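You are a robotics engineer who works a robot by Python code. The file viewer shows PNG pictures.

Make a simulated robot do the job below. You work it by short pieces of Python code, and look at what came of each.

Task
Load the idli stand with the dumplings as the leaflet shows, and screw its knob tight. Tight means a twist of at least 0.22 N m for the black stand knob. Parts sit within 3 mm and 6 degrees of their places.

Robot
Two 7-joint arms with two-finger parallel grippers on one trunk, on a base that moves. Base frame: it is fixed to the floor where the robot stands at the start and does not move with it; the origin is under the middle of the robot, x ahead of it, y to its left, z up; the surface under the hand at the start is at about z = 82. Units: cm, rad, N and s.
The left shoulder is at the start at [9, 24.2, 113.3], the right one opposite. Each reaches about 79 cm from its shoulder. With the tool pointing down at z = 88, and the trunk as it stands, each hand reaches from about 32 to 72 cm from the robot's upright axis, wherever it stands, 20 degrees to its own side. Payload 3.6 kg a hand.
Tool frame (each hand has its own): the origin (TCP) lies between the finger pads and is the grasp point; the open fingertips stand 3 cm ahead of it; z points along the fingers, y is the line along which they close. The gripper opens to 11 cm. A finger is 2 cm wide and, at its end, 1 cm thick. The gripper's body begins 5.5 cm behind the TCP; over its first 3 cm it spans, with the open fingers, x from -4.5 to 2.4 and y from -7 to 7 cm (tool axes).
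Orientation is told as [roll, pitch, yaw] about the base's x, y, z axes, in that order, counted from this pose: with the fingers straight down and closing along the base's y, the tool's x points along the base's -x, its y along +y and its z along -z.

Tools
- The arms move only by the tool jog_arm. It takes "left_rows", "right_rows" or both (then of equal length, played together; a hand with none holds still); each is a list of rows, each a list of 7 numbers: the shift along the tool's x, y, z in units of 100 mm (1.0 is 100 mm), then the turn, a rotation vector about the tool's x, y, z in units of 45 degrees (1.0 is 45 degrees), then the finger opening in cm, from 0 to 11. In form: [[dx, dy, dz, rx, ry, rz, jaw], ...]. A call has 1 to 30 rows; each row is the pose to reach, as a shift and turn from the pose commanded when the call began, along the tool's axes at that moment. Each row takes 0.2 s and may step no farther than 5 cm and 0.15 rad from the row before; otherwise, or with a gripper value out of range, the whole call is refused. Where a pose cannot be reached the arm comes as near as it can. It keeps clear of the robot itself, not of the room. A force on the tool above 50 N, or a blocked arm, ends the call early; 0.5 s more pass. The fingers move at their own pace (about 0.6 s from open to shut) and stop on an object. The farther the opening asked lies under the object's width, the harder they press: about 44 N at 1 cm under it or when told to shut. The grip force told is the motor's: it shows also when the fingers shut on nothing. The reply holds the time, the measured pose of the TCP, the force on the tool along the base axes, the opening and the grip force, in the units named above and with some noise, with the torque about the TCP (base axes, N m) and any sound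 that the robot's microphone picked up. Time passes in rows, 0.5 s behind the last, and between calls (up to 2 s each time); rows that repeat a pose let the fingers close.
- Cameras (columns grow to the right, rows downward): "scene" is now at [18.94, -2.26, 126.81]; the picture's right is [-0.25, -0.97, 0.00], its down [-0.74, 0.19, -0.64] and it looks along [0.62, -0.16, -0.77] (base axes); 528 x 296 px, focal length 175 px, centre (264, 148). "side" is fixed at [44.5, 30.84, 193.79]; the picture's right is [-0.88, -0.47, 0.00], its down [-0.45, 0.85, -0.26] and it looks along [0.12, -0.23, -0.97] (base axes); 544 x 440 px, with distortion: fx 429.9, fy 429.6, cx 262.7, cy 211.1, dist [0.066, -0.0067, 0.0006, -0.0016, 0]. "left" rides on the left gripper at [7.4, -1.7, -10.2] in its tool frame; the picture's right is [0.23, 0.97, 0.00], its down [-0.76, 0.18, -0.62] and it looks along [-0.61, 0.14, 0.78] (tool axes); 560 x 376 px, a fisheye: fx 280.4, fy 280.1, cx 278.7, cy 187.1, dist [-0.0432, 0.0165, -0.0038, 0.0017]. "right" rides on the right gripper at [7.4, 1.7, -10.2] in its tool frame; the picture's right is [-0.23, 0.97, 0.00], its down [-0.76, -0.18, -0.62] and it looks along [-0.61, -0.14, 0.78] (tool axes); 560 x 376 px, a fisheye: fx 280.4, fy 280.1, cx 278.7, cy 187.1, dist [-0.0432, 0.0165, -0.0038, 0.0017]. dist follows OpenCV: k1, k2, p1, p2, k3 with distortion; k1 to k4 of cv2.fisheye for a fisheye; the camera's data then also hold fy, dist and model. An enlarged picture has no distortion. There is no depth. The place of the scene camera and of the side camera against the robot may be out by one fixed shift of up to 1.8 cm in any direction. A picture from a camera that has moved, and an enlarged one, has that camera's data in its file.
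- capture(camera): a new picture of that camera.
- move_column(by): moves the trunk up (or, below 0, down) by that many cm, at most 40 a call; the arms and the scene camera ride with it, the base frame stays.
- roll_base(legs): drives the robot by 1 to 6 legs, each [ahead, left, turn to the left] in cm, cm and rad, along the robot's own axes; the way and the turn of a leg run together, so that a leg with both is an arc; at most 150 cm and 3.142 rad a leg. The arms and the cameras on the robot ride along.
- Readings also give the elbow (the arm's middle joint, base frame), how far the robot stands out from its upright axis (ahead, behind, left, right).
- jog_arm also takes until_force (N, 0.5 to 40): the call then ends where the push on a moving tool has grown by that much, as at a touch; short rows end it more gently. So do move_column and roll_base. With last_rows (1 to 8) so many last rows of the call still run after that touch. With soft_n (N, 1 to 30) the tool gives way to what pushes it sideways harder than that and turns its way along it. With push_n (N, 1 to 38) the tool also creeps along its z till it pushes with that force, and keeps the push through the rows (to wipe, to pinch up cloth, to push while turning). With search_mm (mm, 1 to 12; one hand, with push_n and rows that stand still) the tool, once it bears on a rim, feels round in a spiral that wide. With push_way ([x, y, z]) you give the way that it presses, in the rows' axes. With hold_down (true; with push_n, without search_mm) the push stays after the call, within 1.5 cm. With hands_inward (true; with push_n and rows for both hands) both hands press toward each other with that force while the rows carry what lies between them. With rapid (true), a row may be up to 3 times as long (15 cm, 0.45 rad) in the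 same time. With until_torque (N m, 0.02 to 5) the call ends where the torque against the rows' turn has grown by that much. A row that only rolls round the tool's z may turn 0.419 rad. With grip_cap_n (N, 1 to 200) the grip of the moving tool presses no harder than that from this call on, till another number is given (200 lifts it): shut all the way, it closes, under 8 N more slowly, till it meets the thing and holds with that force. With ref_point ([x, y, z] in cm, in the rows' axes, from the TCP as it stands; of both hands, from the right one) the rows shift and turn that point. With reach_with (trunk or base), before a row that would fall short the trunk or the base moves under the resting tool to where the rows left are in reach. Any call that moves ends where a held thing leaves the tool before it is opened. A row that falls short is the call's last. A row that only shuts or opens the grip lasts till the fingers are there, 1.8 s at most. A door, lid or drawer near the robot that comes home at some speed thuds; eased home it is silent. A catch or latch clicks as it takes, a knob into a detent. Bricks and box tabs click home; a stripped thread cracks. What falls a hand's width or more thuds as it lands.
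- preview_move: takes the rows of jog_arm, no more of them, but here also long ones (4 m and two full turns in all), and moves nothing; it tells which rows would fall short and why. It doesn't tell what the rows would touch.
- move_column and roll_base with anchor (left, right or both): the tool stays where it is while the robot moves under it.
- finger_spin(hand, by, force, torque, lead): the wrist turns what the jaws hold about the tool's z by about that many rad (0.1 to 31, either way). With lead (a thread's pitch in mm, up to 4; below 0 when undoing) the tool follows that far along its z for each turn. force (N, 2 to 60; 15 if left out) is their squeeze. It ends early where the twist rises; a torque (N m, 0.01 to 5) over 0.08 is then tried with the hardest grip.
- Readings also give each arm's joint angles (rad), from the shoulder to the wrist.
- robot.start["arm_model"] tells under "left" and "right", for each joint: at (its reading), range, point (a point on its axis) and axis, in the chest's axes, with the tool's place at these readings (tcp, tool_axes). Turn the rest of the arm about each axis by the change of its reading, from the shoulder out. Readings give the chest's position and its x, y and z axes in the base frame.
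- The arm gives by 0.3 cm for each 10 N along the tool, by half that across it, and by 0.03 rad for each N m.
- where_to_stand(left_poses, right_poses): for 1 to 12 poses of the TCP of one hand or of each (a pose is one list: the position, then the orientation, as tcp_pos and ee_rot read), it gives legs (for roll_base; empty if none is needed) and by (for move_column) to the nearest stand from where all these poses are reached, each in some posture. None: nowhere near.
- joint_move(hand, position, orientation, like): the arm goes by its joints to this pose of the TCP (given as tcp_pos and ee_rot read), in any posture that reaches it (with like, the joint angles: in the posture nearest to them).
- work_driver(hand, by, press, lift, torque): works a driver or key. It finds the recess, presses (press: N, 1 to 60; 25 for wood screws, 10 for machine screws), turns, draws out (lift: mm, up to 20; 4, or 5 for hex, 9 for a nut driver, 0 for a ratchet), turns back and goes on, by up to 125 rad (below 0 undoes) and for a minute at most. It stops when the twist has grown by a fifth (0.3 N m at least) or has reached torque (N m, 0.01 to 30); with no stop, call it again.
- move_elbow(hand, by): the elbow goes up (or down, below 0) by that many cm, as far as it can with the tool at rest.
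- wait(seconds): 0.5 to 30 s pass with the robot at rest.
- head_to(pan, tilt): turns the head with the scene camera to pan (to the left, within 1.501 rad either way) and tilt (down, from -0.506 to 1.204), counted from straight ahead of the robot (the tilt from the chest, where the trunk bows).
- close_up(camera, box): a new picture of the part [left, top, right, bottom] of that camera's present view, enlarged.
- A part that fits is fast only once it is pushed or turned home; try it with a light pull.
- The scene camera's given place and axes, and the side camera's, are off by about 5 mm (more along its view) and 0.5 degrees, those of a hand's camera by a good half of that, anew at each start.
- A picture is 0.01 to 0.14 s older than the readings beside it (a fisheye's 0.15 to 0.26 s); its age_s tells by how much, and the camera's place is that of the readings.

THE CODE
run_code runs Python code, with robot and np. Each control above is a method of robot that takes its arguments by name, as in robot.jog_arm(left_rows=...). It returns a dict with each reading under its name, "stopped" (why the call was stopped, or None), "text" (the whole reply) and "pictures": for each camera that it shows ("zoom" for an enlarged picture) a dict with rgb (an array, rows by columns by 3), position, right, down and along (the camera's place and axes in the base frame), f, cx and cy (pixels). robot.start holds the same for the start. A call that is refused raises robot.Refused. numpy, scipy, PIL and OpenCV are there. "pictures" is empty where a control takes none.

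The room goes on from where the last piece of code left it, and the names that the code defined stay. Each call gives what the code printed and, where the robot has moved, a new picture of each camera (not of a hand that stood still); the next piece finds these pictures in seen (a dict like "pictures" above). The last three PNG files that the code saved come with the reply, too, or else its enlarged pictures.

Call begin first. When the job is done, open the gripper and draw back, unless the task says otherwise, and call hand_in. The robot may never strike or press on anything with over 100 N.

Request:
begin()

```text
The code runs in /workdir/runs/start0.
time_s: 0.0
left_tcp_pos: [45.39, 28.95, 110.63]
left_ee_rot: [0.0, 0.001, 0.002]
left_wrist_force: [-0.5, -0.1, 0.5]
left_torque: [-0.01, -0.02, -0.01]
left_grip_width: 11.0
left_grip_force: 0.1
left_joint angles: [2.187, 1.009, -1.562, 1.881, 2.766, -2.335, 1.785]
left_elbow: [26.53, 48.85, 121.01]
right_tcp_pos: [39.2, -12.7, 112.38]
right_ee_rot: [0.0, 0.002, -0.001]
right_wrist_force: [0.2, 0.0, -0.2]
right_torque: [0.01, -0.01, 0.01]
right_grip_width: 11.0
right_grip_force: 0.1
right_joint angles: [2.37, 0.635, -1.641, 2.016, -1.665, 1.988, -2.417]
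right_elbow: [31.07, -40.32, 128.43]
trunk travel left (down, up): [-25.0, 51.3]
robot x, y, heading: [0.08, 0.05, 0.004]
stands out: [50.8, 27.0, 55.6, 46.5]
chest position: [7.1, 0.08, 113.73]
chest axes: [[0.9805, 0.0, -0.1965], [0.0, 1.0, -0.0001], [0.1965, 0.0001, 0.9805]]
head pan, tilt: [-0.253, 0.874]
at 0 s; pictures: scene, right, left, side
```

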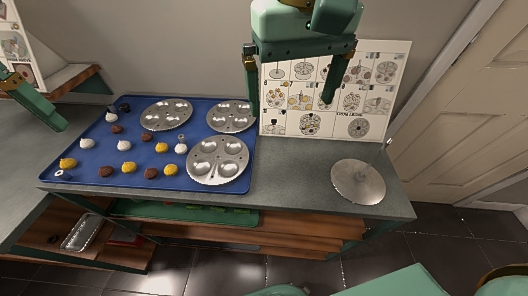

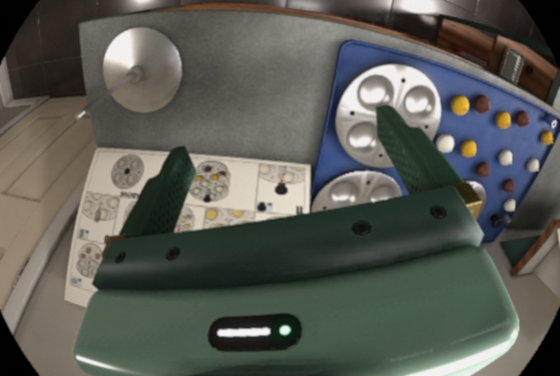

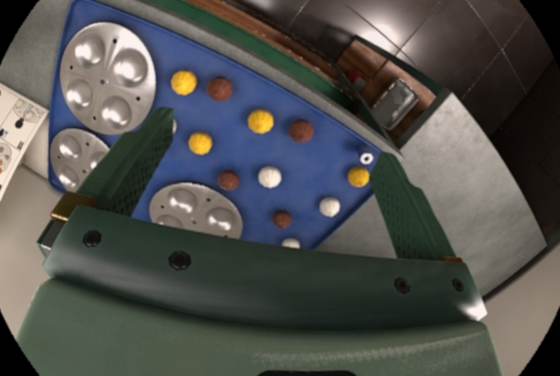

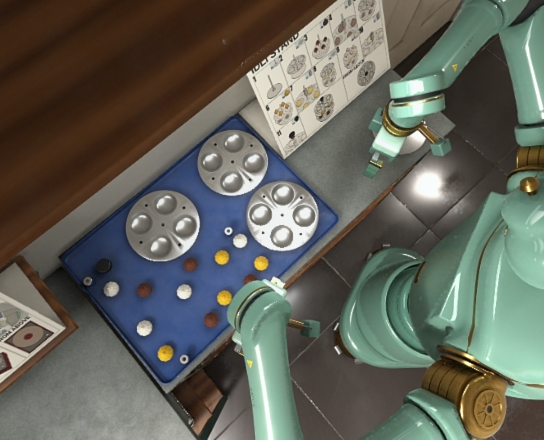

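```python
from PIL import Image
import cv2, json
print({k:(v if k!='pictures' else list(v)) for k,v in robot.start.items() if k not in('text',)})
def save(p,name,s=1):
    im=Image.fromarray(np.asarray(p['rgb']).astype('uint8'))
    if s!=1: im=im.resize((int(im.width*s),int(im.height*s)),Image.LANCZOS)
    im.save(name)
r=robot.close_up(camera='side',box=[240,0,400,160]); print(r['text']); save(r['pictures']['zoom'],'a.png')
print({k:v for k,v in r['pictures']['zoom'].items() if k!='rgb'})
r=robot.close_up(camera='scene',box=[250,30,420,150]); save(r['pictures']['zoom'],'b.png')
r=robot.close_up(camera='side',box=[50,110,350,400]); save(r['pictures']['zoom'],'c.png')
```

```text
{'stopped': None, 'time_s': 0.0, 'left_tcp_pos': [45.39, 28.95, 110.63], 'left_ee_rot': [0.0, 0.001, 0.002], 'left_wrist_force': [-0.5, -0.1, 0.5], 'left_torque': [-0.01, -0.02, -0.01], 'left_grip_width': 11.0, 'left_grip_force': 0.1, 'left_joint angles': [2.187, 1.009, -1.562, 1.881, 2.766, -2.335, 1.785], 'left_elbow': [26.53, 48.85, 121.01], 'right_tcp_pos': [39.2, -12.7, 112.38], 'right_ee_rot': [0.0, 0.002, -0.001], 'right_wrist_force': [0.2, 0.0, -0.2], 'right_torque': [0.01, -0.01, 0.01], 'right_grip_width': 11.0, 'right_grip_force': 0.1, 'right_joint angles': [2.37, 0.635, -1.641, 2.016, -1.665, 1.988, -2.417], 'right_elbow': [31.07, -40.32, 128.43], 'trunk travel left (down, up)': [-25.0, 51.3], 'robot x, y, heading': [0.08, 0.05, 0.004], 'stands out': [50.8, 27.0, 55.6, 46.5], 'chest position': [7.1, 0.08, 113.73], 'chest axes': [[0.9805, 0.0, -0.1965], [0.0, 1.0, -0.0001], [0.1965, 0.0001, 0.9805]], 'head pan, tilt': [-0.253, 0.874], 'pictures': ['scene', 'right', 'left', 'side'], 'arm_model': {'left': {'at': [2.18655, 1.00915, -1.56155, 1.88199, 2.76687, -2.33455, 1.78512], 'range':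 [[-1.15192, 2.96706], [-0.40143, 2.56563], [-2.56563, 2.56563], [0.03491, 2.51327], [-2.86234, 2.86234], [-2.86234, 2.86234], [-3.00197, 3.00197]], 'point': [[1.93, 17.36, 0.02], [1.93, 24.16, 0.02], [6.0, 32.08, 2.9], [17.49, 49.02, 11.07], [24.09, 43.83, 15.86], [34.26, 28.83, 23.28], [35.35, 28.82, 17.88]], 'axis': [[0.0, -1.0, -0.0001], [-0.578, -0.0001, 0.816], [-0.4346, -0.8464, -0.3079], [0.5844, -0.0049, -0.8115], [-0.5193, 0.7661, -0.3786], [-0.9283, 0.1834, 0.3235], [-0.1971, 0.0004, 0.9804]], 'slides': [False, False, False, False, False, False, False], 'tcp': [38.01, 28.82, 4.65], 'tool_axes': [[-0.9804, -0.001, -0.1971], [-0.0009, 1.0, -0.0006], [0.1971, -0.0004, -0.9804]]}, 'right': {'at': [2.37051, 0.63513, -1.64096, 2.0162, -1.66487, 1.98845, -2.41798], 'range': [[-1.15192, 2.96706], [-0.40143, 2.56563], [-2.56563, 2.56563], [0.03491, 2.51327], [-2.86234, 2.86234], [-2.86234, 2.86234], [-3.00197, 3.00197]], 'point': [[1.93, -17.38, 0.02], [1.93, -24.18, 0.02], [7.18, -29.73, 5.42], [20.77, -40.35, 19.13], [24.45, -31.87, 21.96], [27.89, -12.67, 23.73], [28.97, -12.67, 18.33]], 'axis': [[0.0, -1.0, -0.0001], [0.7176, 0.0001, -0.6965], [0.5607, -0.5933, 0.5776], [-0.6869, 0.0564, 0.7246], [0.1758, 0.9803, 0.0903], [-0.4642, 0.649, -0.6028], [0.196, 0.0001, -0.9806]], 'slides': [False, False, False, False, False, False, False], 'tcp': [31.62, -12.67, 5.1], 'tool_axes': [[-0.9806, -0.0001, -0.196], [-0.0001, 1.0, 0.0001], [0.196, 0.0001, -0.9806]]}}}
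2.81 times; it has an f, cx and cy of its own
{'position': array([ 44.5 ,  30.84, 193.79]), 'right': array([-0.883 , -0.4693,  0.    ]), 'down': array([-0.4529,  0.8522, -0.262 ]), 'along': array([ 0.1229, -0.2313, -0.9651]), 'f': 1206.0, 'cx': 112.2, 'cy': 584.1, 'age_s': 0.095}
at 0 s; pictures: a.png, b.png, c.png
```

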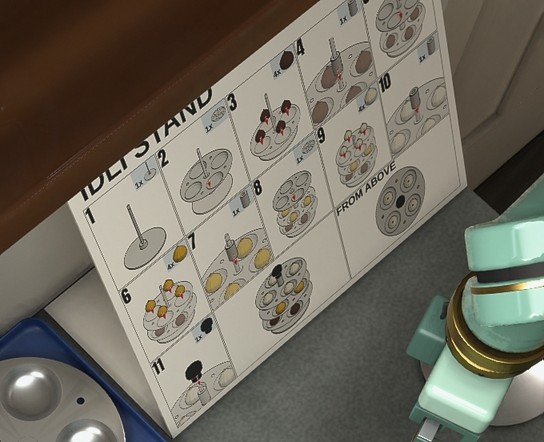

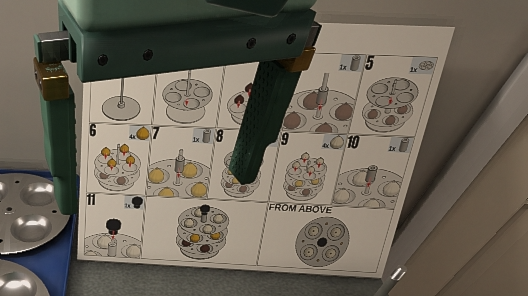

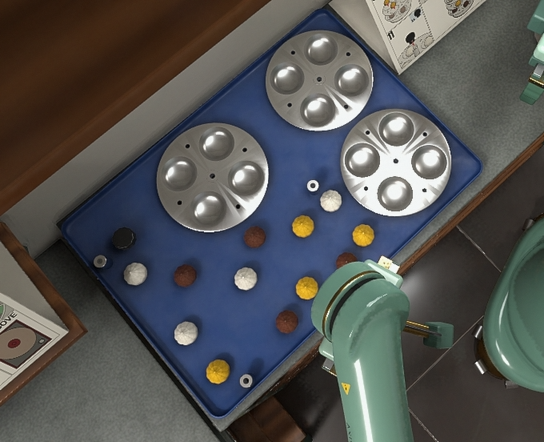

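```python
from scipy.spatial.transform import Rotation as Rot, Slerp
R0=np.diag([-1.,1,-1])
S={'last':robot.start}
def rpy2R(e): return Rot.from_euler('xyz',e).as_matrix()@R0
def R2rpy(R): return Rot.from_matrix(R@R0).as_euler('xyz')
def upd(r):
    if 'left_tcp_pos' in r or 'right_tcp_pos' in r:
        d=dict(S['last']); d.update({k:v for k,v in r.items() if k!='pictures'}); S['last']=d
    return r
def pose(h):
    l=S['last']; return np.array(l[h+'_tcp_pos'],float), rpy2R(l[h+'_ee_rot'])
JAW={'left':11.,'right':11.}
def rows_to(h,targets,jaw=None,step=3.0,astep=0.12,hold=0):
    p0,Rr=pose(h); rows=[]; pp,RR=p0,Rr
    j=JAW[h] if jaw is None else jaw
    for (p,R) in targets:
        p=pp if p is None else np.array(p,float); R=RR if R is None else R
        rv=Rot.from_matrix(RR.T@R).as_rotvec()
        n=int(max(1,np.ceil(np.linalg.norm(p-pp)/step),np.ceil(np.linalg.norm(rv)/astep)))
        for i in range(1,n+1):
            t=i/n; pi=pp+(p-pp)*t; Ri=RR@Rot.from_rotvec(rv*t).as_matrix()
            rows.append(list(Rr.T@(pi-p0)/10)+list(Rot.from_matrix(Rr.T@Ri).as_rotvec()/(np.pi/4))+[j])
        pp,RR=p,R
    rows+= [rows[-1]]*hold
    return [[float(x) for x in r] for r in rows]
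def brief(r,h):
    print(h,'pos',r.get(h+'_tcp_pos'),'rot',r.get(h+'_ee_rot'),'F',r.get(h+'_wrist_force'),'T',r.get(h+'_torque'),'w',r.get(h+'_grip_width'),'gf',r.get(h+'_grip_force'),'stop',r.get('stopped'))
    known=('time_s','left_','right_','trunk travel','robot x','stands out','chest','head pan')
    ex=[l for l in r['text'].split('\n') if l and not l.startswith(known)]
    if ex: print('   ',' | '.join(ex))
def go(h,p=None,R=None,jaw=None,step=3.0,astep=0.12,hold=0,quiet=False,**kw):
    rows=rows_to(h,[(p,R)],jaw,step,astep,hold)
    if len(rows)>30:
        p0,Rr=pose(h); p=p0 if p is None else np.array(p,float); R=Rr if R is None else R
        pm=(p0+p)/2; Rm=Rr@Rot.from_rotvec(Rot.from_matrix(Rr.T@R).as_rotvec()/2).as_matrix()
        r=go(h,pm,Rm,jaw,step,astep,0,True,**kw)
        if r['stopped']: brief(r,h); return r
        return go(h,p,R,jaw,step,astep,hold,quiet,**kw)
    r=upd(robot.jog_arm(**{h+'_rows':rows},**kw))
    if jaw is not None: JAW[h]=jaw
    if not quiet: brief(r,h)
    return r
def zoom(cam,box,name=None,s=1):
    p=robot.close_up(camera=cam,box=[int(b) for b in box])['pictures']['zoom']
    if name: save(p,name,s)
    return p
r=go('right',[33,-38,115]); print(r['text'])
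r=upd(robot.head_to(pan=-0.35,tilt=0.55))
print(r['pictures'].keys())
p=robot.capture(camera='scene')['pictures']['scene']; save(p,'a.png',2)
```

```text
right pos [34.37, -31.4, 114.34] rot [0.0, 0.002, -0.001] F [-0.8, 0.4, 0.6] T [0.03, 0.05, -0.02] w 11.0 gf 0.0 stop None
    right hand out of reach, approached as far as the arm can: row 7 (row 7: joint 1, 7 at its end (1 is at the shoulder); short by 0.9 cm and 0.0 rad) | right joints allow a turn about the tool's z of: [6.109, 0.0]
time_s: 2.3
left_tcp_pos: [45.35, 28.95, 110.63]
left_ee_rot: [0.0, 0.001, 0.002]
left_wrist_force: [0.2, 0.1, 1.2]
left_torque: [-0.03, -0.02, -0.03]
left_grip_width: 11.0
left_grip_force: 0.1
left_joint angles: [2.183, 1.009, -1.562, 1.883, 2.765, -2.334, 1.784]
left_elbow: [26.53, 48.85, 121.01]
right_tcp_pos: [34.37, -31.4, 114.34]
right_ee_rot: [0.0, 0.002, -0.001]
right_wrist_force: [-0.8, 0.4, 0.6]
right_torque: [0.03, 0.05, -0.02]
right_grip_width: 11.0
right_grip_force: 0.0
right_joint angles: [2.936, 1.192, -2.15, 2.176, -1.758, 2.244, -3.014]
right_elbow: [15.97, -52.34, 125.47]
right hand out of reach, approached as far as the arm can: row 7 (row 7: joint 1, 7 at its end (1 is at the shoulder); short by 0.9 cm and 0.0 rad)
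right joints allow a turn about the tool's z of: [6.109, 0.0]
trunk travel left (down, up): [-25.0, 51.3]
robot x, y, heading: [0.08, 0.05, 0.004]
stands out: [50.8, 27.0, 55.6, 59.5]
chest position: [6.89, -0.03, 113.74]
chest axes: [[0.9807, -0.0001, -0.1955], [0.0001, 1.0, 0.0], [0.1955, 0.0, 0.9807]]
head pan, tilt: [-0.253, 0.874]
dict_keys([])
at 4 s; pictures: scene, right, side, a.png
```

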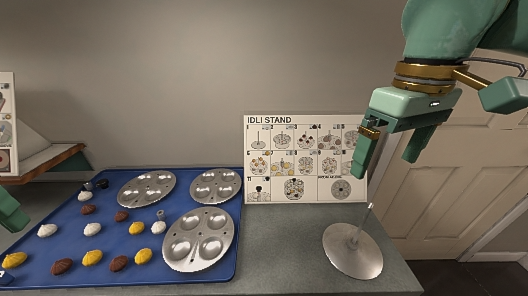

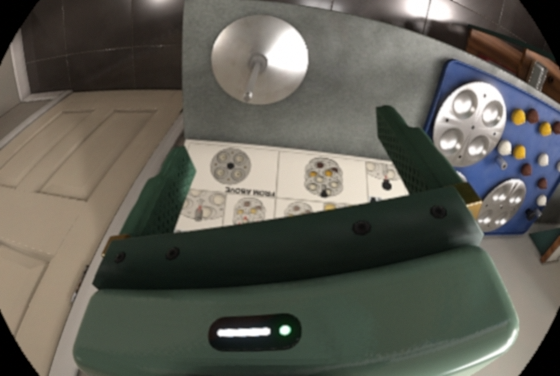

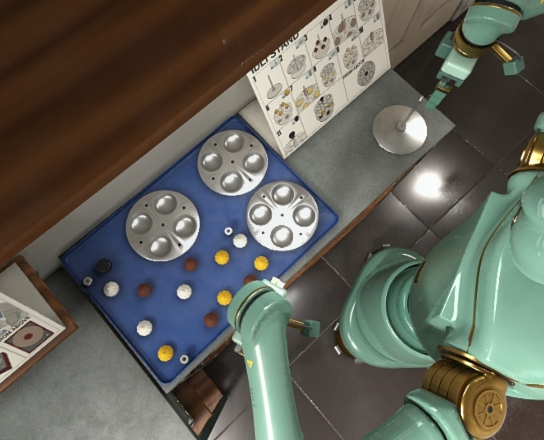

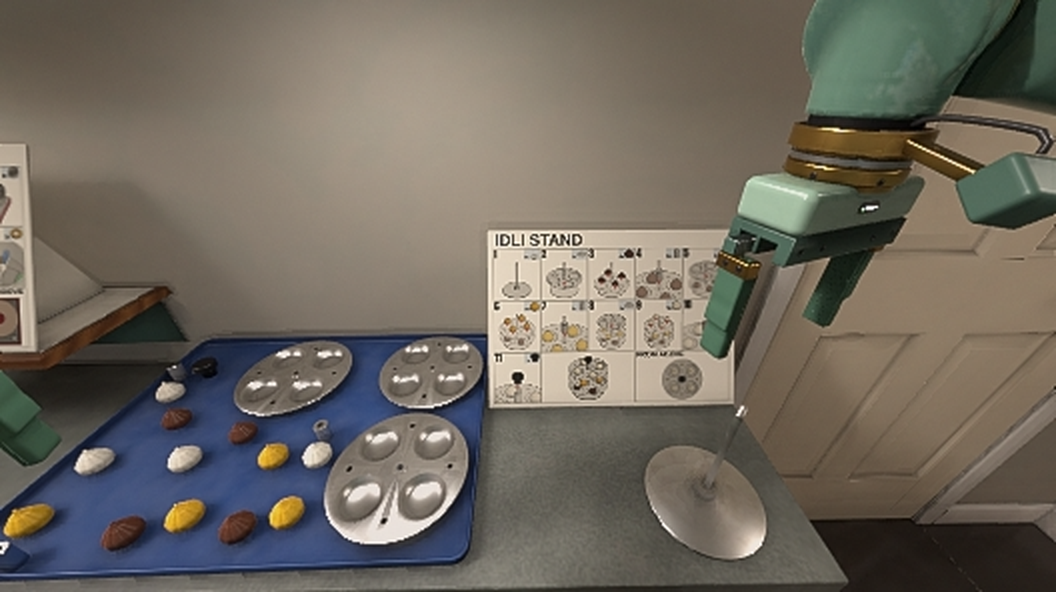

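```python
zoom('scene',[240,110,310,165],'a.png',2)
zoom('scene',[295,110,370,170],'b.png',2)
zoom('scene',[240,145,365,208],'c.png',2)
```

```text
at 4 s; pictures: a.png, b.png, c.png
```

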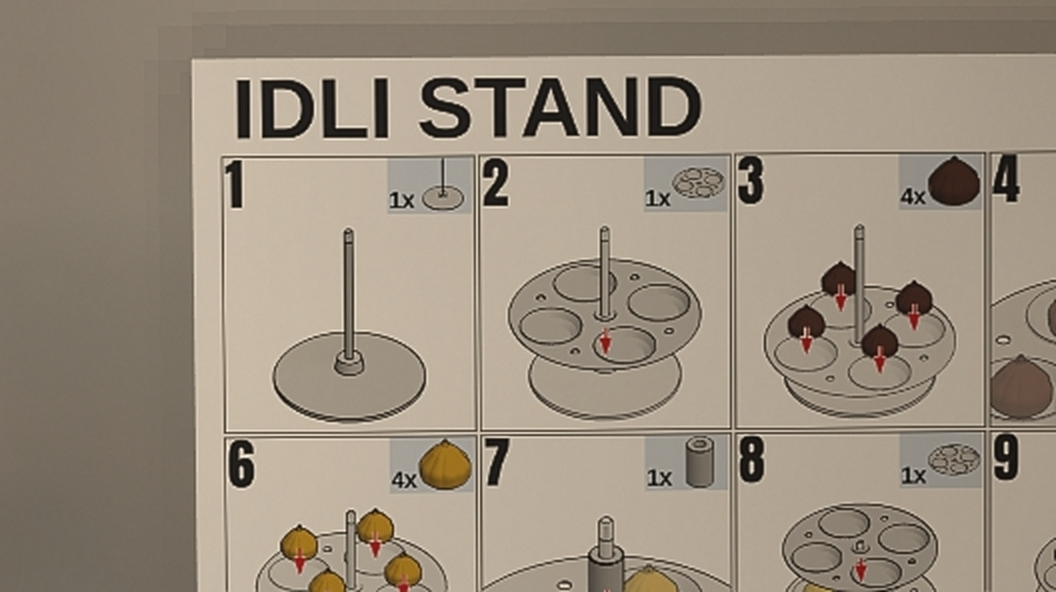

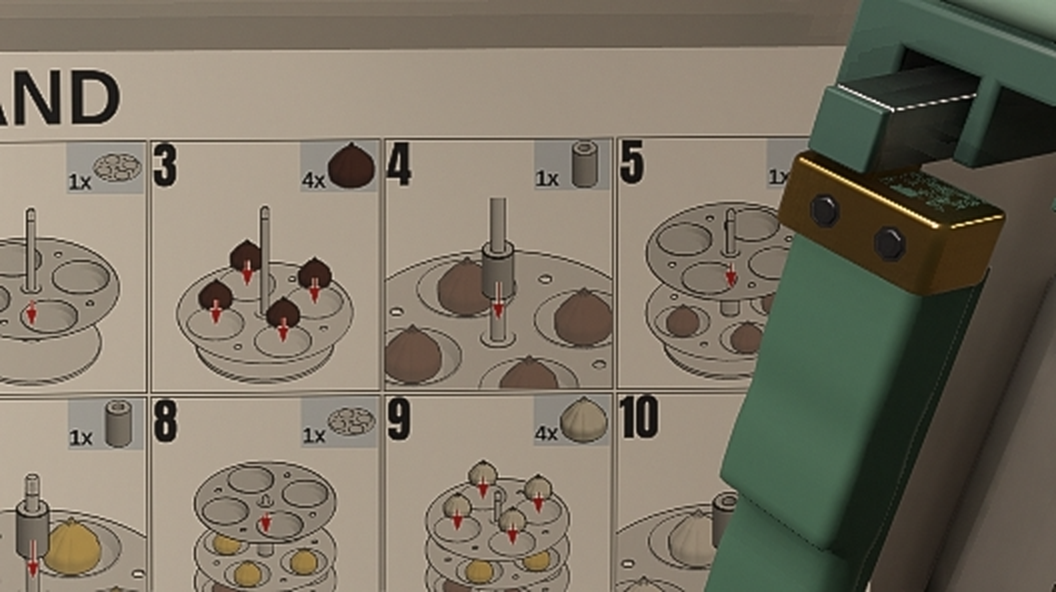

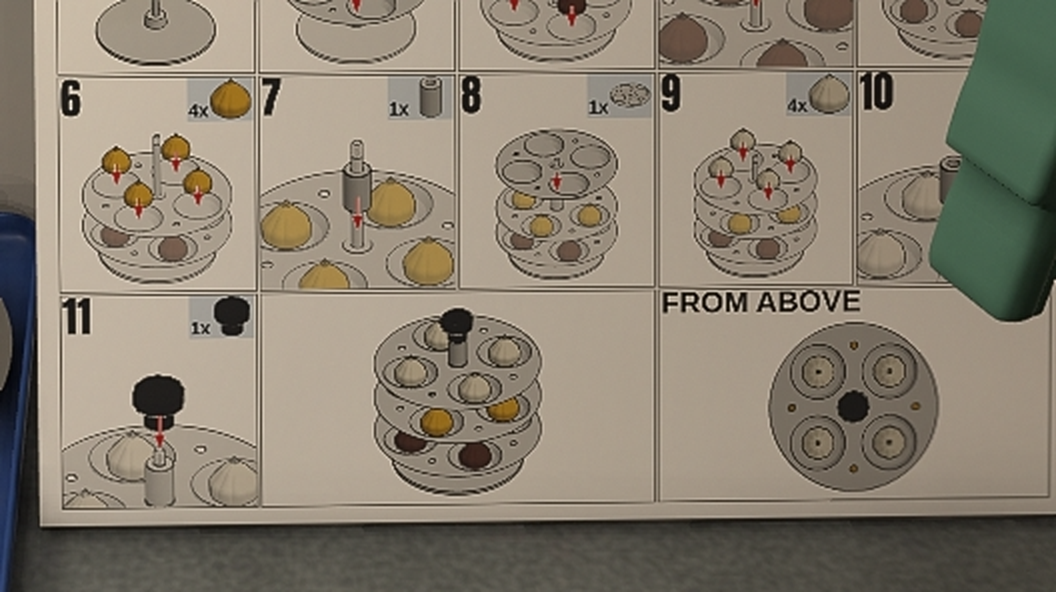

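```python
zoom('scene',[155,195,245,280],'a.png',2)
zoom('scene',[305,195,405,285],'b.png',2)
zoom('side',[235,170,330,260],'c.png',2)
```

```text
at 4 s; pictures: a.png, b.png, c.png
```

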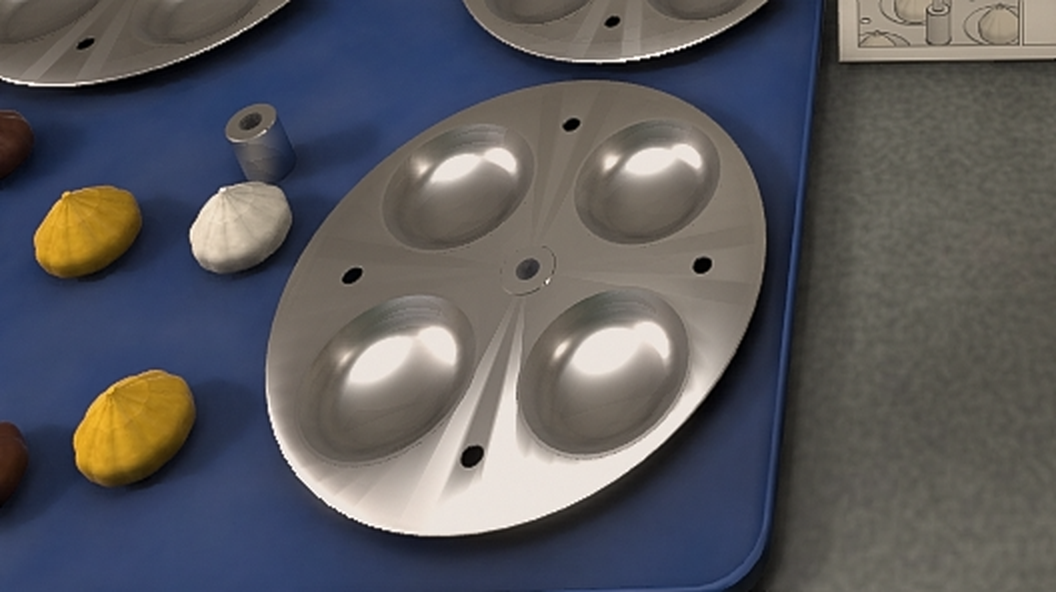

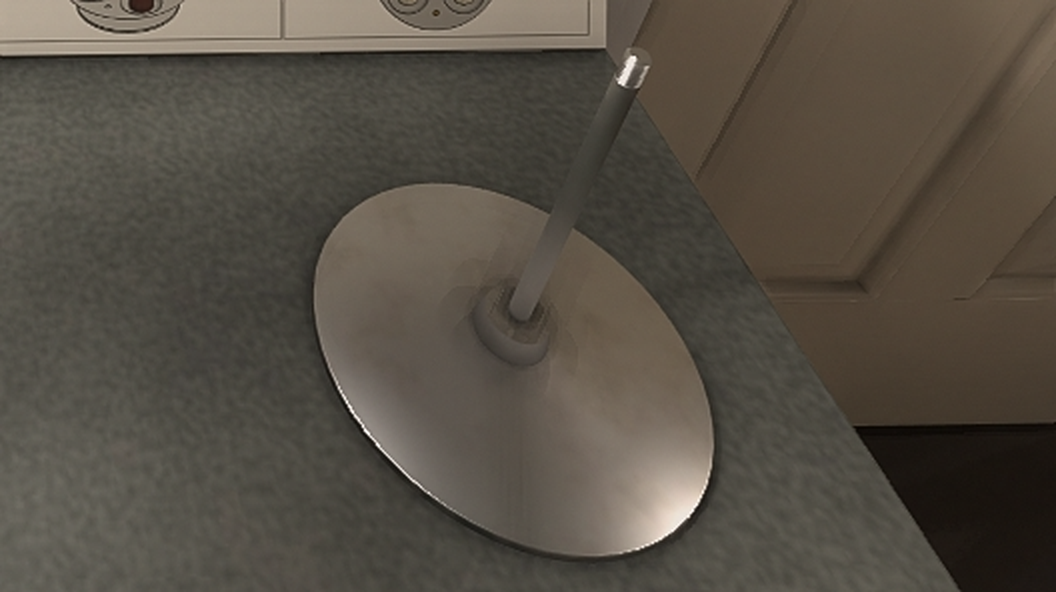

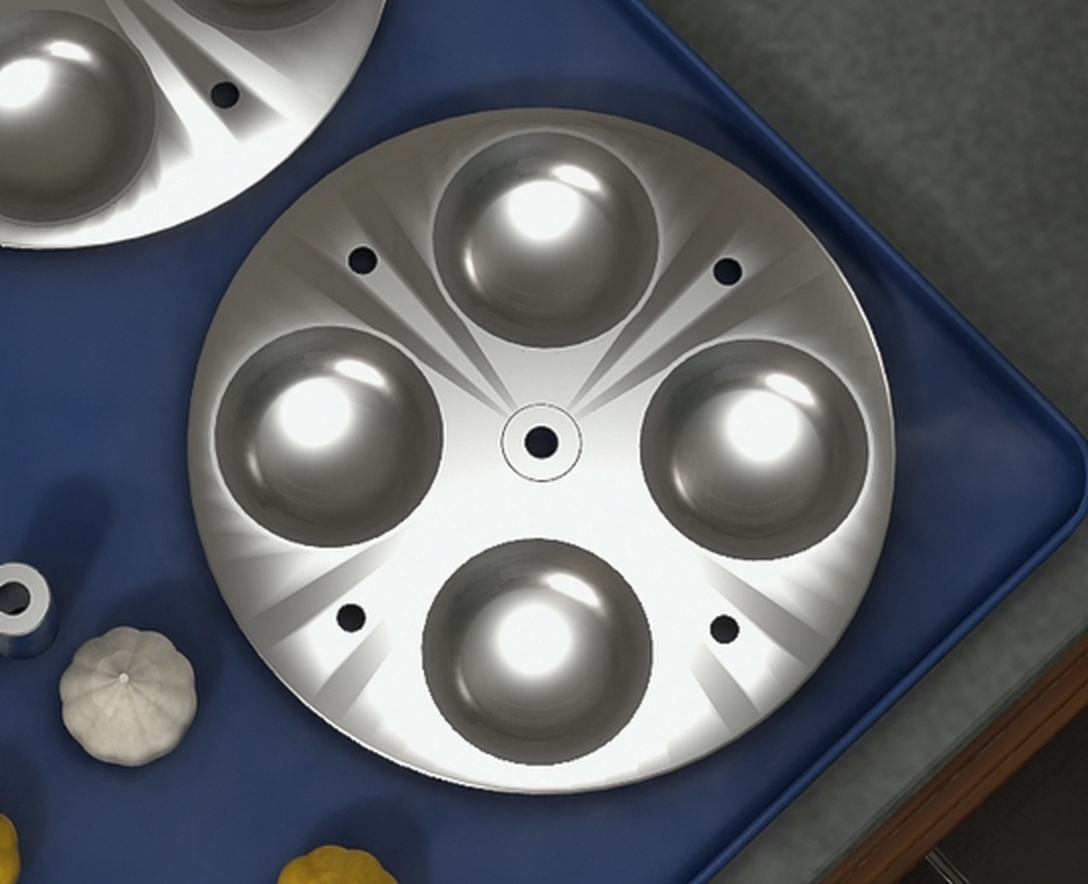

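```python
def cam(p): return {k:(np.array(v) if k in('position','right','down','along') else v) for k,v in p.items() if k!='rgb'}
def ray(p,uv):
    u,v=uv; fy=p.get('fy',p['f'])
    if p.get('dist') is not None and np.any(np.array(p['dist'])!=0):
        K=np.array([[p['f'],0,p['cx']],[0,fy,p['cy']],[0,0,1.]]); D=np.array(p['dist'],float)
        pt=np.array([[[u,v]]],float)
        x,y=(cv2.fisheye.undistortPoints(pt,K,D) if 'fish' in str(p.get('model')) else cv2.undistortPoints(pt,K,D))[0,0]
    else: x,y=(u-p['cx'])/p['f'],(v-p['cy'])/fy
    d=x*np.array(p['right'])+y*np.array(p['down'])+np.array(p['along'])
    return np.array(p['position'],float),d/np.linalg.norm(d)
def onz(p,uv,z):
    o,d=ray(p,uv); return o+d*(z-o[2])/d[2]
def tri(rays):
    A=np.zeros((3,3));b=np.zeros(3)
    for o,d in rays:
        M=np.eye(3)-np.outer(d,d);A+=M;b+=M@o
    X=np.linalg.solve(A,b)
    return X,[round(float(np.linalg.norm(np.cross(X-o,d))),3) for o,d in rays]
def proj(p,X):
    X=np.atleast_2d(np.array(X,float))-np.array(p['position'])
    C=np.stack([X@np.array(p['right']),X@np.array(p['down']),X@np.array(p['along'])],1)
    fy=p.get('fy',p['f']);K=np.array([[p['f'],0,p['cx']],[0,fy,p['cy']],[0,0,1.]])
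    if p.get('dist') is not None and np.any(np.array(p['dist'])!=0):
        D=np.array(p['dist'],float)
        if 'fish' in str(p.get('model')): return cv2.fisheye.projectPoints(C[:,None,:],np.zeros(3),np.zeros(3),K,D)[0][:,0]
        return cv2.projectPoints(C,np.zeros(3),np.zeros(3),K,D)[0][:,0]
    return np.stack([p['f']*C[:,0]/C[:,2]+p['cx'],fy*C[:,1]/C[:,2]+p['cy']],1)
np.set_printoptions(precision=3,suppress=True,linewidth=160)
za=zoom('scene',[155,195,245,280]); zb=zoom('scene',[305,195,405,285]); zc=zoom('side',[235,170,330,260])
print(cam(za),cam(zc),cam(seen['right']),sep='\n')
for a,c in [((528,269),(541,442)),((571,125),(362,260)),((702,265),(727,271)),((472,456),(724,629)),((352,275),(350,618)),((250,123),(12,596))]:
    print(tri([ray(za,np.array(a)/2),ray(zc,np.array(c)/2)]))
for c in [(188,440),(895,445),(541,108),(541,793),(215,436),(443,436),(640,448),(868,448),(525,442),(558,442),(501,442),(581,442)]: print(c,onz(zc,np.array(c)/2,84))
zd=zoom('side',[365,90,440,165],'c.png',2)
r=upd(robot.move_column(by=0.5)); print(r['text'])
```

```text
{'position': array([ 20.28,  -3.72, 130.14]), 'right': array([-0.344, -0.939,  0.   ]), 'down': array([-0.491,  0.18 , -0.852]), 'along': array([ 0.8  , -0.293, -0.523]), 'f': 608.1, 'cx': 486.9, 'cy': -163.7, 'age_s': 0.018}
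{'position': array([ 44.5 ,  30.84, 193.79]), 'right': array([-0.883, -0.469,  0.   ]), 'down': array([-0.453,  0.852, -0.262]), 'along': array([ 0.123, -0.231, -0.965]), 'f': 2109.7, 'cx': 174.9, 'cy': 201.7, 'age_s': 0.051}
{'position': array([ 26.84, -29.64, 124.55]), 'right': array([0.226, 0.974, 0.001]), 'down': array([ 0.763, -0.178,  0.621]), 'along': array([ 0.605, -0.14 , -0.783]), 'f': 280.4, 'cx': 278.7, 'cy': 187.1, 'fy': 280.1, 'dist': array([-0.043,  0.017, -0.004,  0.002]), 'model': 'fisheye', 'age_s': 0.171}
(array([53.441,  3.115, 84.509]), [0.088, 0.088])
(array([60.026,  0.915, 84.46 ]), [0.013, 0.013])
(array([51.166, -3.443, 84.633]), [0.065, 0.065])
(array([46.852,  5.343, 84.437]), [0.127, 0.127])
(array([55.72 ,  9.736, 84.319]), [0.086, 0.086])
(array([63.568, 13.771, 86.011]), [0.012, 0.012])
(188, 440) [61.845  7.47  84.   ]
(895, 445) [44.992 -1.329 84.   ]
(541, 108) [57.789 -5.367 84.   ]
(541, 793) [49.058 11.543 84.   ]
(215, 436) [61.257  7.032 84.   ]
(443, 436) [55.84   4.153 84.   ]
(640, 448) [51.009  1.963 84.   ]
(868, 448) [45.597 -0.914 84.   ]
(525, 442) [53.816  3.266 84.   ]
(558, 442) [53.032  2.849 84.   ]
(501, 442) [54.386  3.569 84.   ]
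(581, 442) [52.486  2.559 84.   ]
time_s: 4.4
left_tcp_pos: [45.41, 28.85, 111.2]
left_ee_rot: [0.0, 0.002, 0.001]
left_wrist_force: [0.4, 0.5, 0.6]
left_torque: [-0.02, 0.0, 0.03]
left_grip_width: 11.0
left_grip_force: 0.0
left_joint angles: [2.347, 0.995, -1.791, 1.873, 2.71, -2.164, 1.632]
left_elbow: [25.16, 49.04, 124.2]
right_tcp_pos: [34.6, -31.31, 114.7]
right_ee_rot: [0.0, 0.003, -0.001]
right_wrist_force: [0.6, -0.1, 0.6]
right_torque: [-0.02, 0.01, 0.0]
right_grip_width: 11.0
right_grip_force: 0.2
right_joint angles: [2.937, 1.18, -2.183, 2.169, -1.745, 2.211, -3.007]
right_elbow: [15.61, -52.17, 126.34]
trunk travel left (down, up): [-25.5, 50.8]
robot x, y, heading: [0.08, 0.05, 0.004]
stands out: [50.8, 27.0, 55.8, 59.4]
chest position: [6.93, 0.03, 114.36]
chest axes: [[0.9819, 0.0, -0.1894], [0.0, 1.0, -0.0001], [0.1894, 0.0001, 0.9819]]
head pan, tilt: [-0.351, 0.55]
at 4 s; pictures: scene, right, left, side, c.png
```

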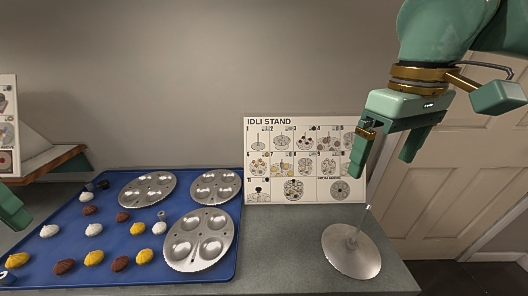

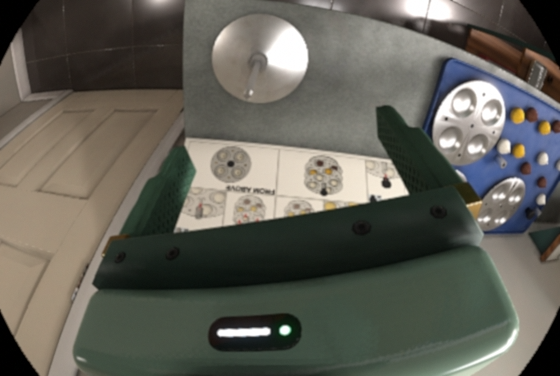

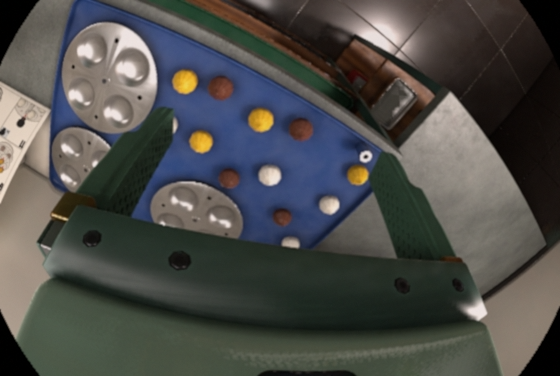

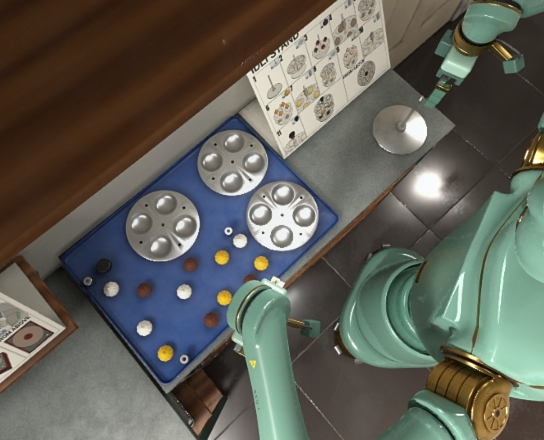

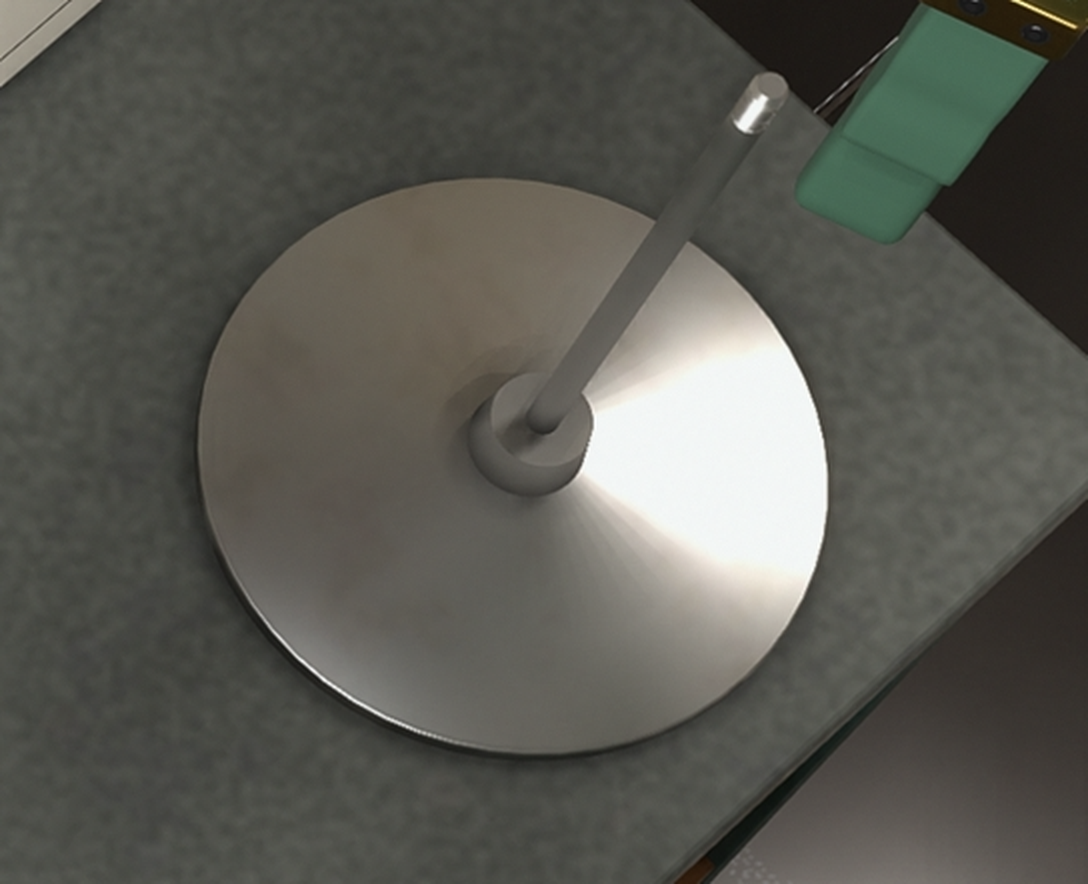

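```python
print('rod top',tri([ray(zb,np.array((637,55))/2),ray(zd,np.array((769,88))/2)]))
print('rod foot',tri([ray(zb,np.array((520,311))/2),ray(zd,np.array((542,418))/2)]))
for c in [(198,430),(828,490),(490,178),(540,752),(750,88),(788,95),(491,410),(594,425)]: print(c,onz(zd,np.array(c)/2,82.6))
def ortho(p,xr,yr,z,s=12,grid=5):
    xs=np.arange(xr[1],xr[0],-1/s); ys=np.arange(yr[1],yr[0],-1/s)
    Y,X=np.meshgrid(ys,xs); P=np.stack([X.ravel(),Y.ravel(),np.full(X.size,z)],1)
    uv=proj(p,P).reshape(*X.shape,2).astype('float32')
    im=cv2.remap(np.ascontiguousarray(p['rgb']).astype('uint8'),uv[...,0],uv[...,1],cv2.INTER_CUBIC)
    if grid:
        for x in np.arange(np.ceil(xr[0]/grid)*grid,xr[1],grid):
            r=int(round((xr[1]-x)*s)); cv2.putText(im,'%g'%x,(0,r),0,0.4,(0,255,0))
            for y in np.arange(np.ceil(yr[0]/grid)*grid,yr[1],grid):
                c=int(round((yr[1]-y)*s)); cv2.drawMarker(im,(c,r),(0,255,0),cv2.MARKER_CROSS,5)
        for y in np.arange(np.ceil(yr[0]/grid)*grid,yr[1],grid):
            cv2.putText(im,'%g'%y,(int((yr[1]-y)*s)-8,10),0,0.4,(0,255,0))
    return im
side0=seen['side']
Image.fromarray(ortho(side0,(20,100),(-55,60),83,s=11)).save('a.png')
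```

```text
rod top (array([ 36.108, -33.78 , 101.111]), [0.198, 0.198])
rod foot (array([ 36.075, -33.659,  86.813]), [0.026, 0.026])
(198, 430) [ 42.877 -32.08   82.6  ]
(828, 490) [ 28.979 -37.695  82.6  ]
(490, 178) [ 39.368 -41.519  82.6  ]
(540, 752) [ 32.389 -28.284  82.6  ]
(750, 88) [ 34.738 -46.738  82.6  ]
(788, 95) [ 33.847 -46.996  82.6  ]
(491, 410) [ 36.899 -35.85   82.6  ]
(594, 425) [ 34.568 -36.644  82.6  ]
at 4 s; pictures: a.png
```

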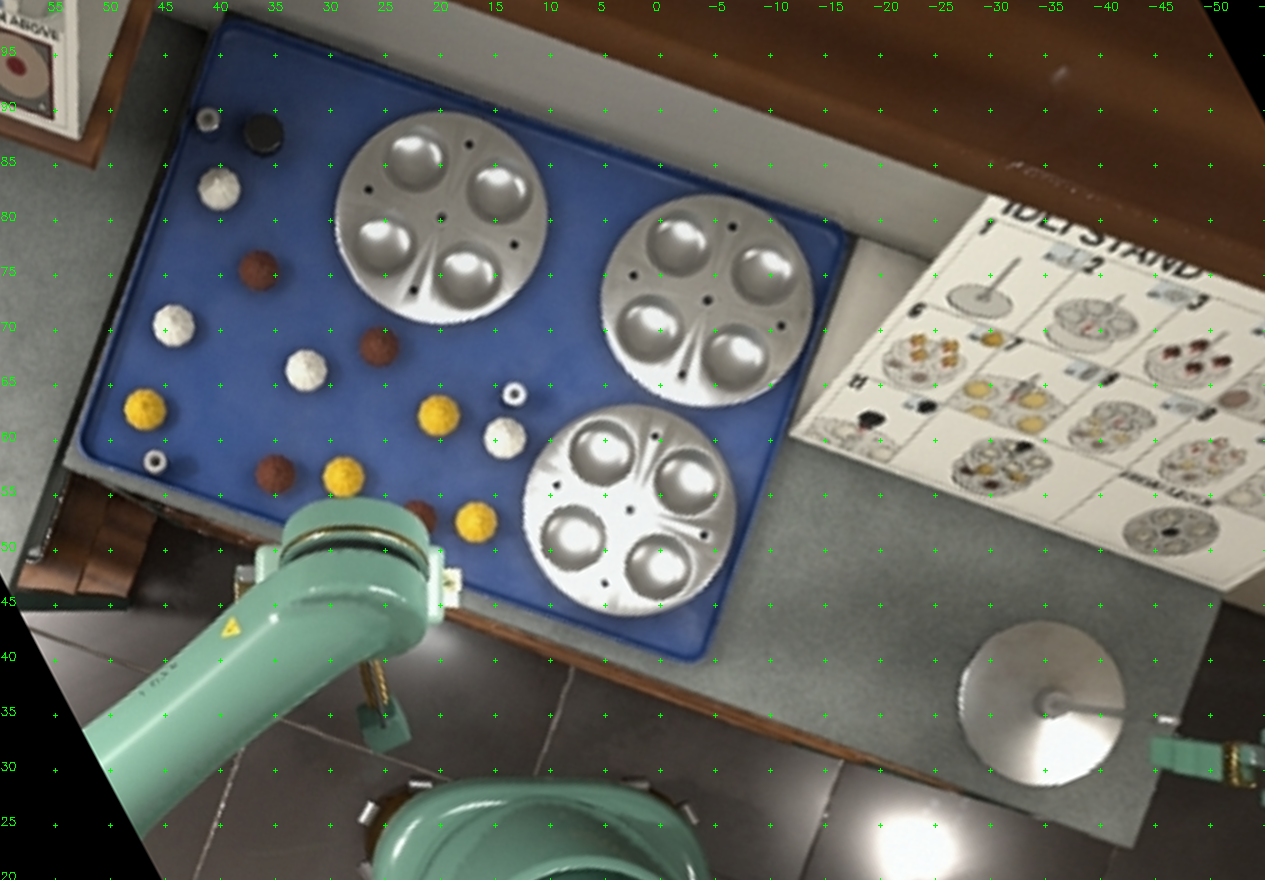

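```python
TH=np.radians(-19.6)
N=np.array([np.cos(TH),np.sin(TH),0]); T=np.array([-np.sin(TH),np.cos(TH),0]); Z=np.array([0,0,1.])
def C(n,t,z): return n*N+t*T+z*Z
def toC(p): p=np.array(p); return np.array([p@N,p@T,p[2]])
def Rzy(z,y):
    z=np.array(z,float);z/=np.linalg.norm(z); y=np.array(y,float); y=y-z*(y@z); y/=np.linalg.norm(y)
    return np.stack([np.cross(y,z),y,z],1)
def P6(p,R): return [float(x) for x in p]+[float(x) for x in R2rpy(R)]
for h in ('right','left'):
  for s in (1,-1):
    R=Rzy(N,s*Z)
    ps=[P6(C(38.5,20.8,84),R),P6(C(38.5,20.8,103),R),P6(C(34.5,-19.7,103),R),P6(C(34.5,-19.7,85),R),P6(C(28,-19.7,85),R),P6(C(32,20.8,84),R)]
    for nm,q in (('all',ps),('pick',[ps[0],ps[1],ps[5]]),('place',ps[2:5])):
        r=robot.where_to_stand(**{h+'_poses':q}); print(h,s,nm,r['text'])
r=upd(robot.head_to(pan=0.55,tilt=0.5))
```

```text
right 1 all legs: [[0.0, 22.5, 0.0]]
by: 0.0
right 1 pick legs: [[0.0, 0.0, 0.262]]
by: 0.0
right 1 place legs: [[-7.5, -7.5, 0.0]]
by: 10.0
right -1 all legs: [[0.0, 22.5, 0.0]]
by: 0.0
right -1 pick legs: [[0.0, 7.5, 0.0]]
by: 0.0
right -1 place legs: [[-7.5, -7.5, 0.0]]
by: 10.0
left 1 all legs: [[-15.0, -7.5, 0.0], [0.0, 0.0, -0.262]]
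by: 0.0
left 1 pick legs: []
by: 10.0
left 1 place legs: [[-15.0, -7.5, 0.0], [0.0, 0.0, -0.262]]
by: 0.0
left -1 all legs: [[-15.0, -7.5, 0.0], [0.0, 0.0, -0.262]]
by: 0.0
left -1 pick legs: []
by: 10.0
left -1 place legs: [[-15.0, -7.5, 0.0], [0.0, 0.0, -0.262]]
by: 0.0
at 6 s; pictures: scene, side
```

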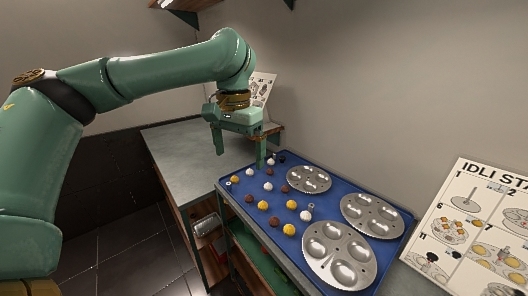

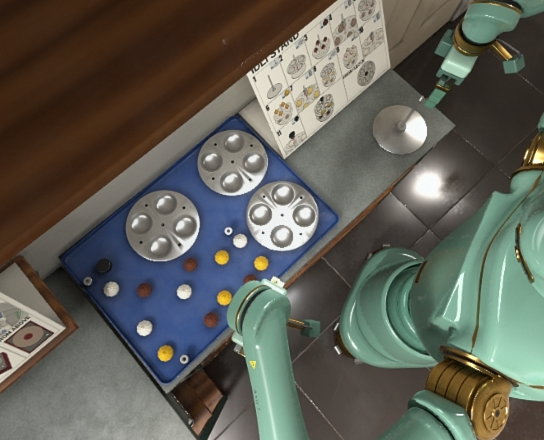

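```python
zoom('scene',[225,60,305,125],'a.png')
ims=[]
for pan,tilt in((1.45,0.7),(-1.45,0.7),(-0.35,0.0),(1.45,0.1)):
    upd(robot.head_to(pan=pan,tilt=tilt)); ims.append(robot.capture(camera='scene')['pictures']['scene']['rgb'])
Image.fromarray(np.vstack([np.hstack(ims[:2]),np.hstack(ims[2:])]).astype('uint8')).save('b.png')
upd(robot.head_to(pan=-0.2,tilt=0.8));
```

```text
at 17 s; pictures: scene, side, a.png, b.png
```

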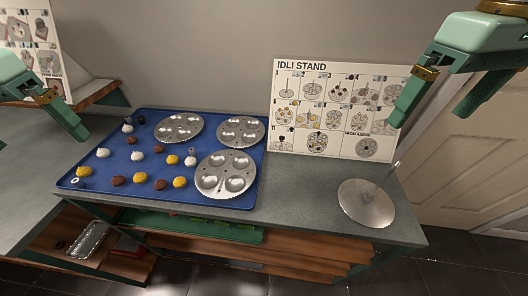

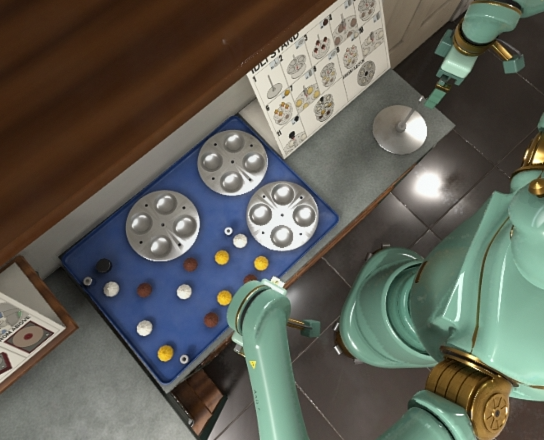

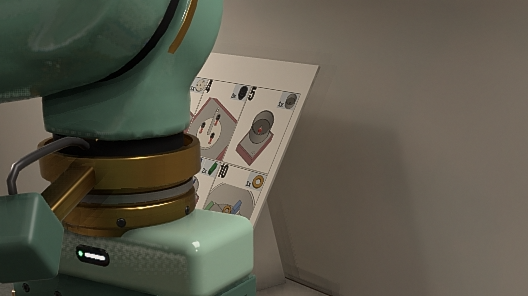

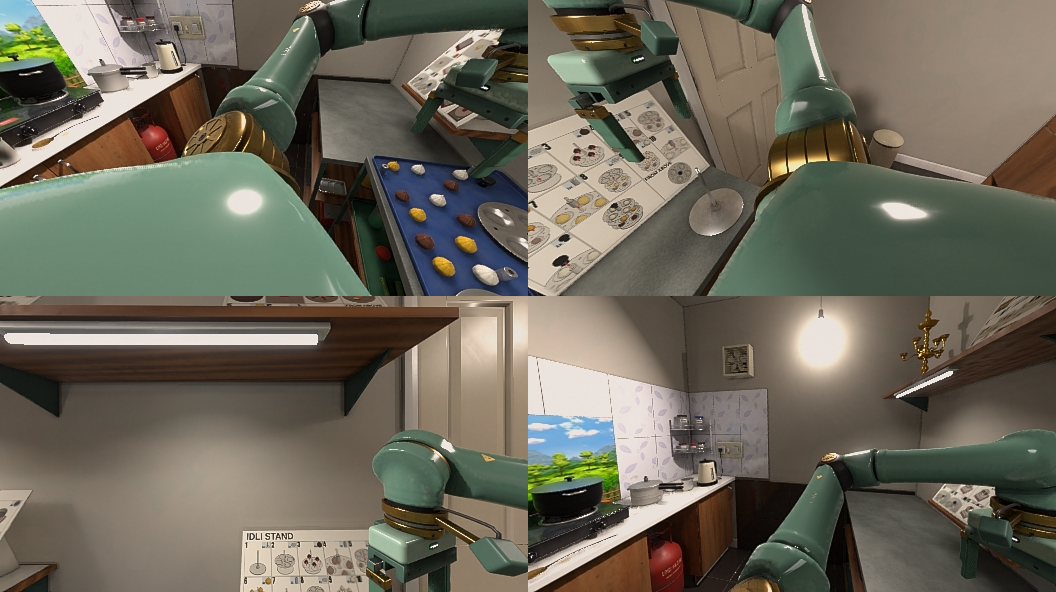

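```python
import time
def base():
    return np.array(S['last']['robot x, y, heading'],float)
def drive_to(n,t,head=TH,**kw):
    b=base(); g=C(n,t,0)[:2]-b[:2]; c,s=np.cos(b[2]),np.sin(b[2])
    legs=[]
    if np.linalg.norm(g)>0.3: legs.append([float(c*g[0]+s*g[1]),float(-s*g[0]+c*g[1]),0.])
    if abs(head-b[2])>0.02: legs.append([0.,0.,float(head-b[2])])
    if not legs: return None
    r=upd(robot.roll_base(legs=legs,**kw)); b=base(); print('base',toC([b[0],b[1],0])[:2],b[2],r['stopped']); return r
r=drive_to(-8,8); print(r['text'])
upd(robot.head_to(pan=0,tilt=0.6));
```

```text
base [-8.104  7.973] -0.36 None
time_s: 19.1
left_tcp_pos: [47.57, 21.21, 111.19]
left_ee_rot: [0.0, 0.001, -0.355]
left_wrist_force: [0.6, -0.3, 0.9]
left_torque: [-0.03, 0.0, 0.02]
left_grip_width: 11.0
left_grip_force: 0.2
left_joint angles: [2.349, 0.995, -1.791, 1.874, 2.712, -2.166, 1.634]
left_elbow: [35.4, 47.12, 124.25]
right_tcp_pos: [16.65, -31.43, 114.81]
right_ee_rot: [0.0, 0.003, -0.354]
right_wrist_force: [0.1, -0.2, 0.4]
right_torque: [-0.01, 0.01, -0.04]
right_grip_width: 11.0
right_grip_force: 0.1
right_joint angles: [2.939, 1.18, -2.182, 2.168, -1.745, 2.213, -3.009]
right_elbow: [-8.54, -44.52, 126.5]
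trunk travel left (down, up): [-25.7, 50.6]
robot x, y, heading: [-4.96, 10.23, -0.36]
stands out: [50.8, 32.2, 55.9, 59.4]
chest position: [1.44, 7.74, 114.3]
chest axes: [[0.9208, -0.3413, -0.189], [0.3475, 0.9377, -0.0003], [0.1774, -0.0654, 0.982]]
head pan, tilt: [-0.199, 0.801]
at 20 s; pictures: scene, right, left, side
```

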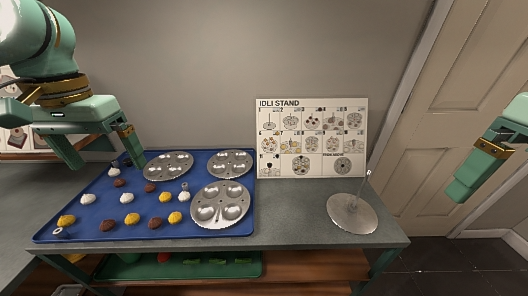

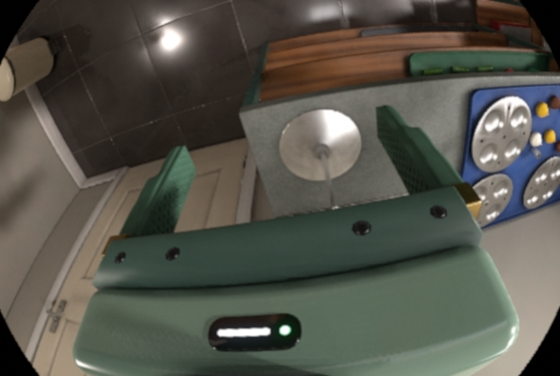

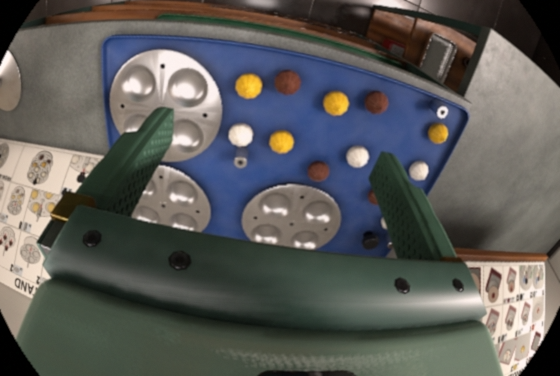

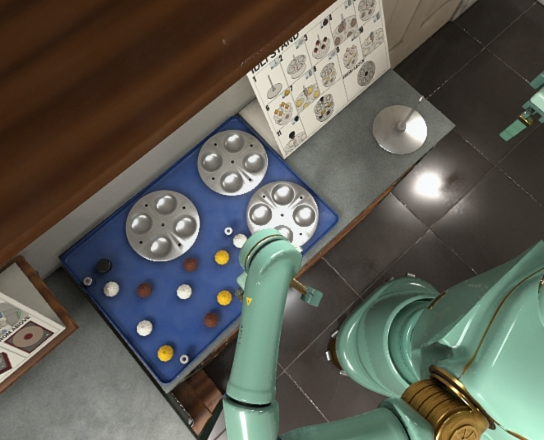

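```python
zoom('scene',[315,105,372,160],'a.png',2)
zoom('scene',[275,150,365,180],'b.png',2)
zoom('scene',[0,60,170,180],'c.png',2)
```

```text
at 20 s; pictures: a.png, b.png, c.png
```

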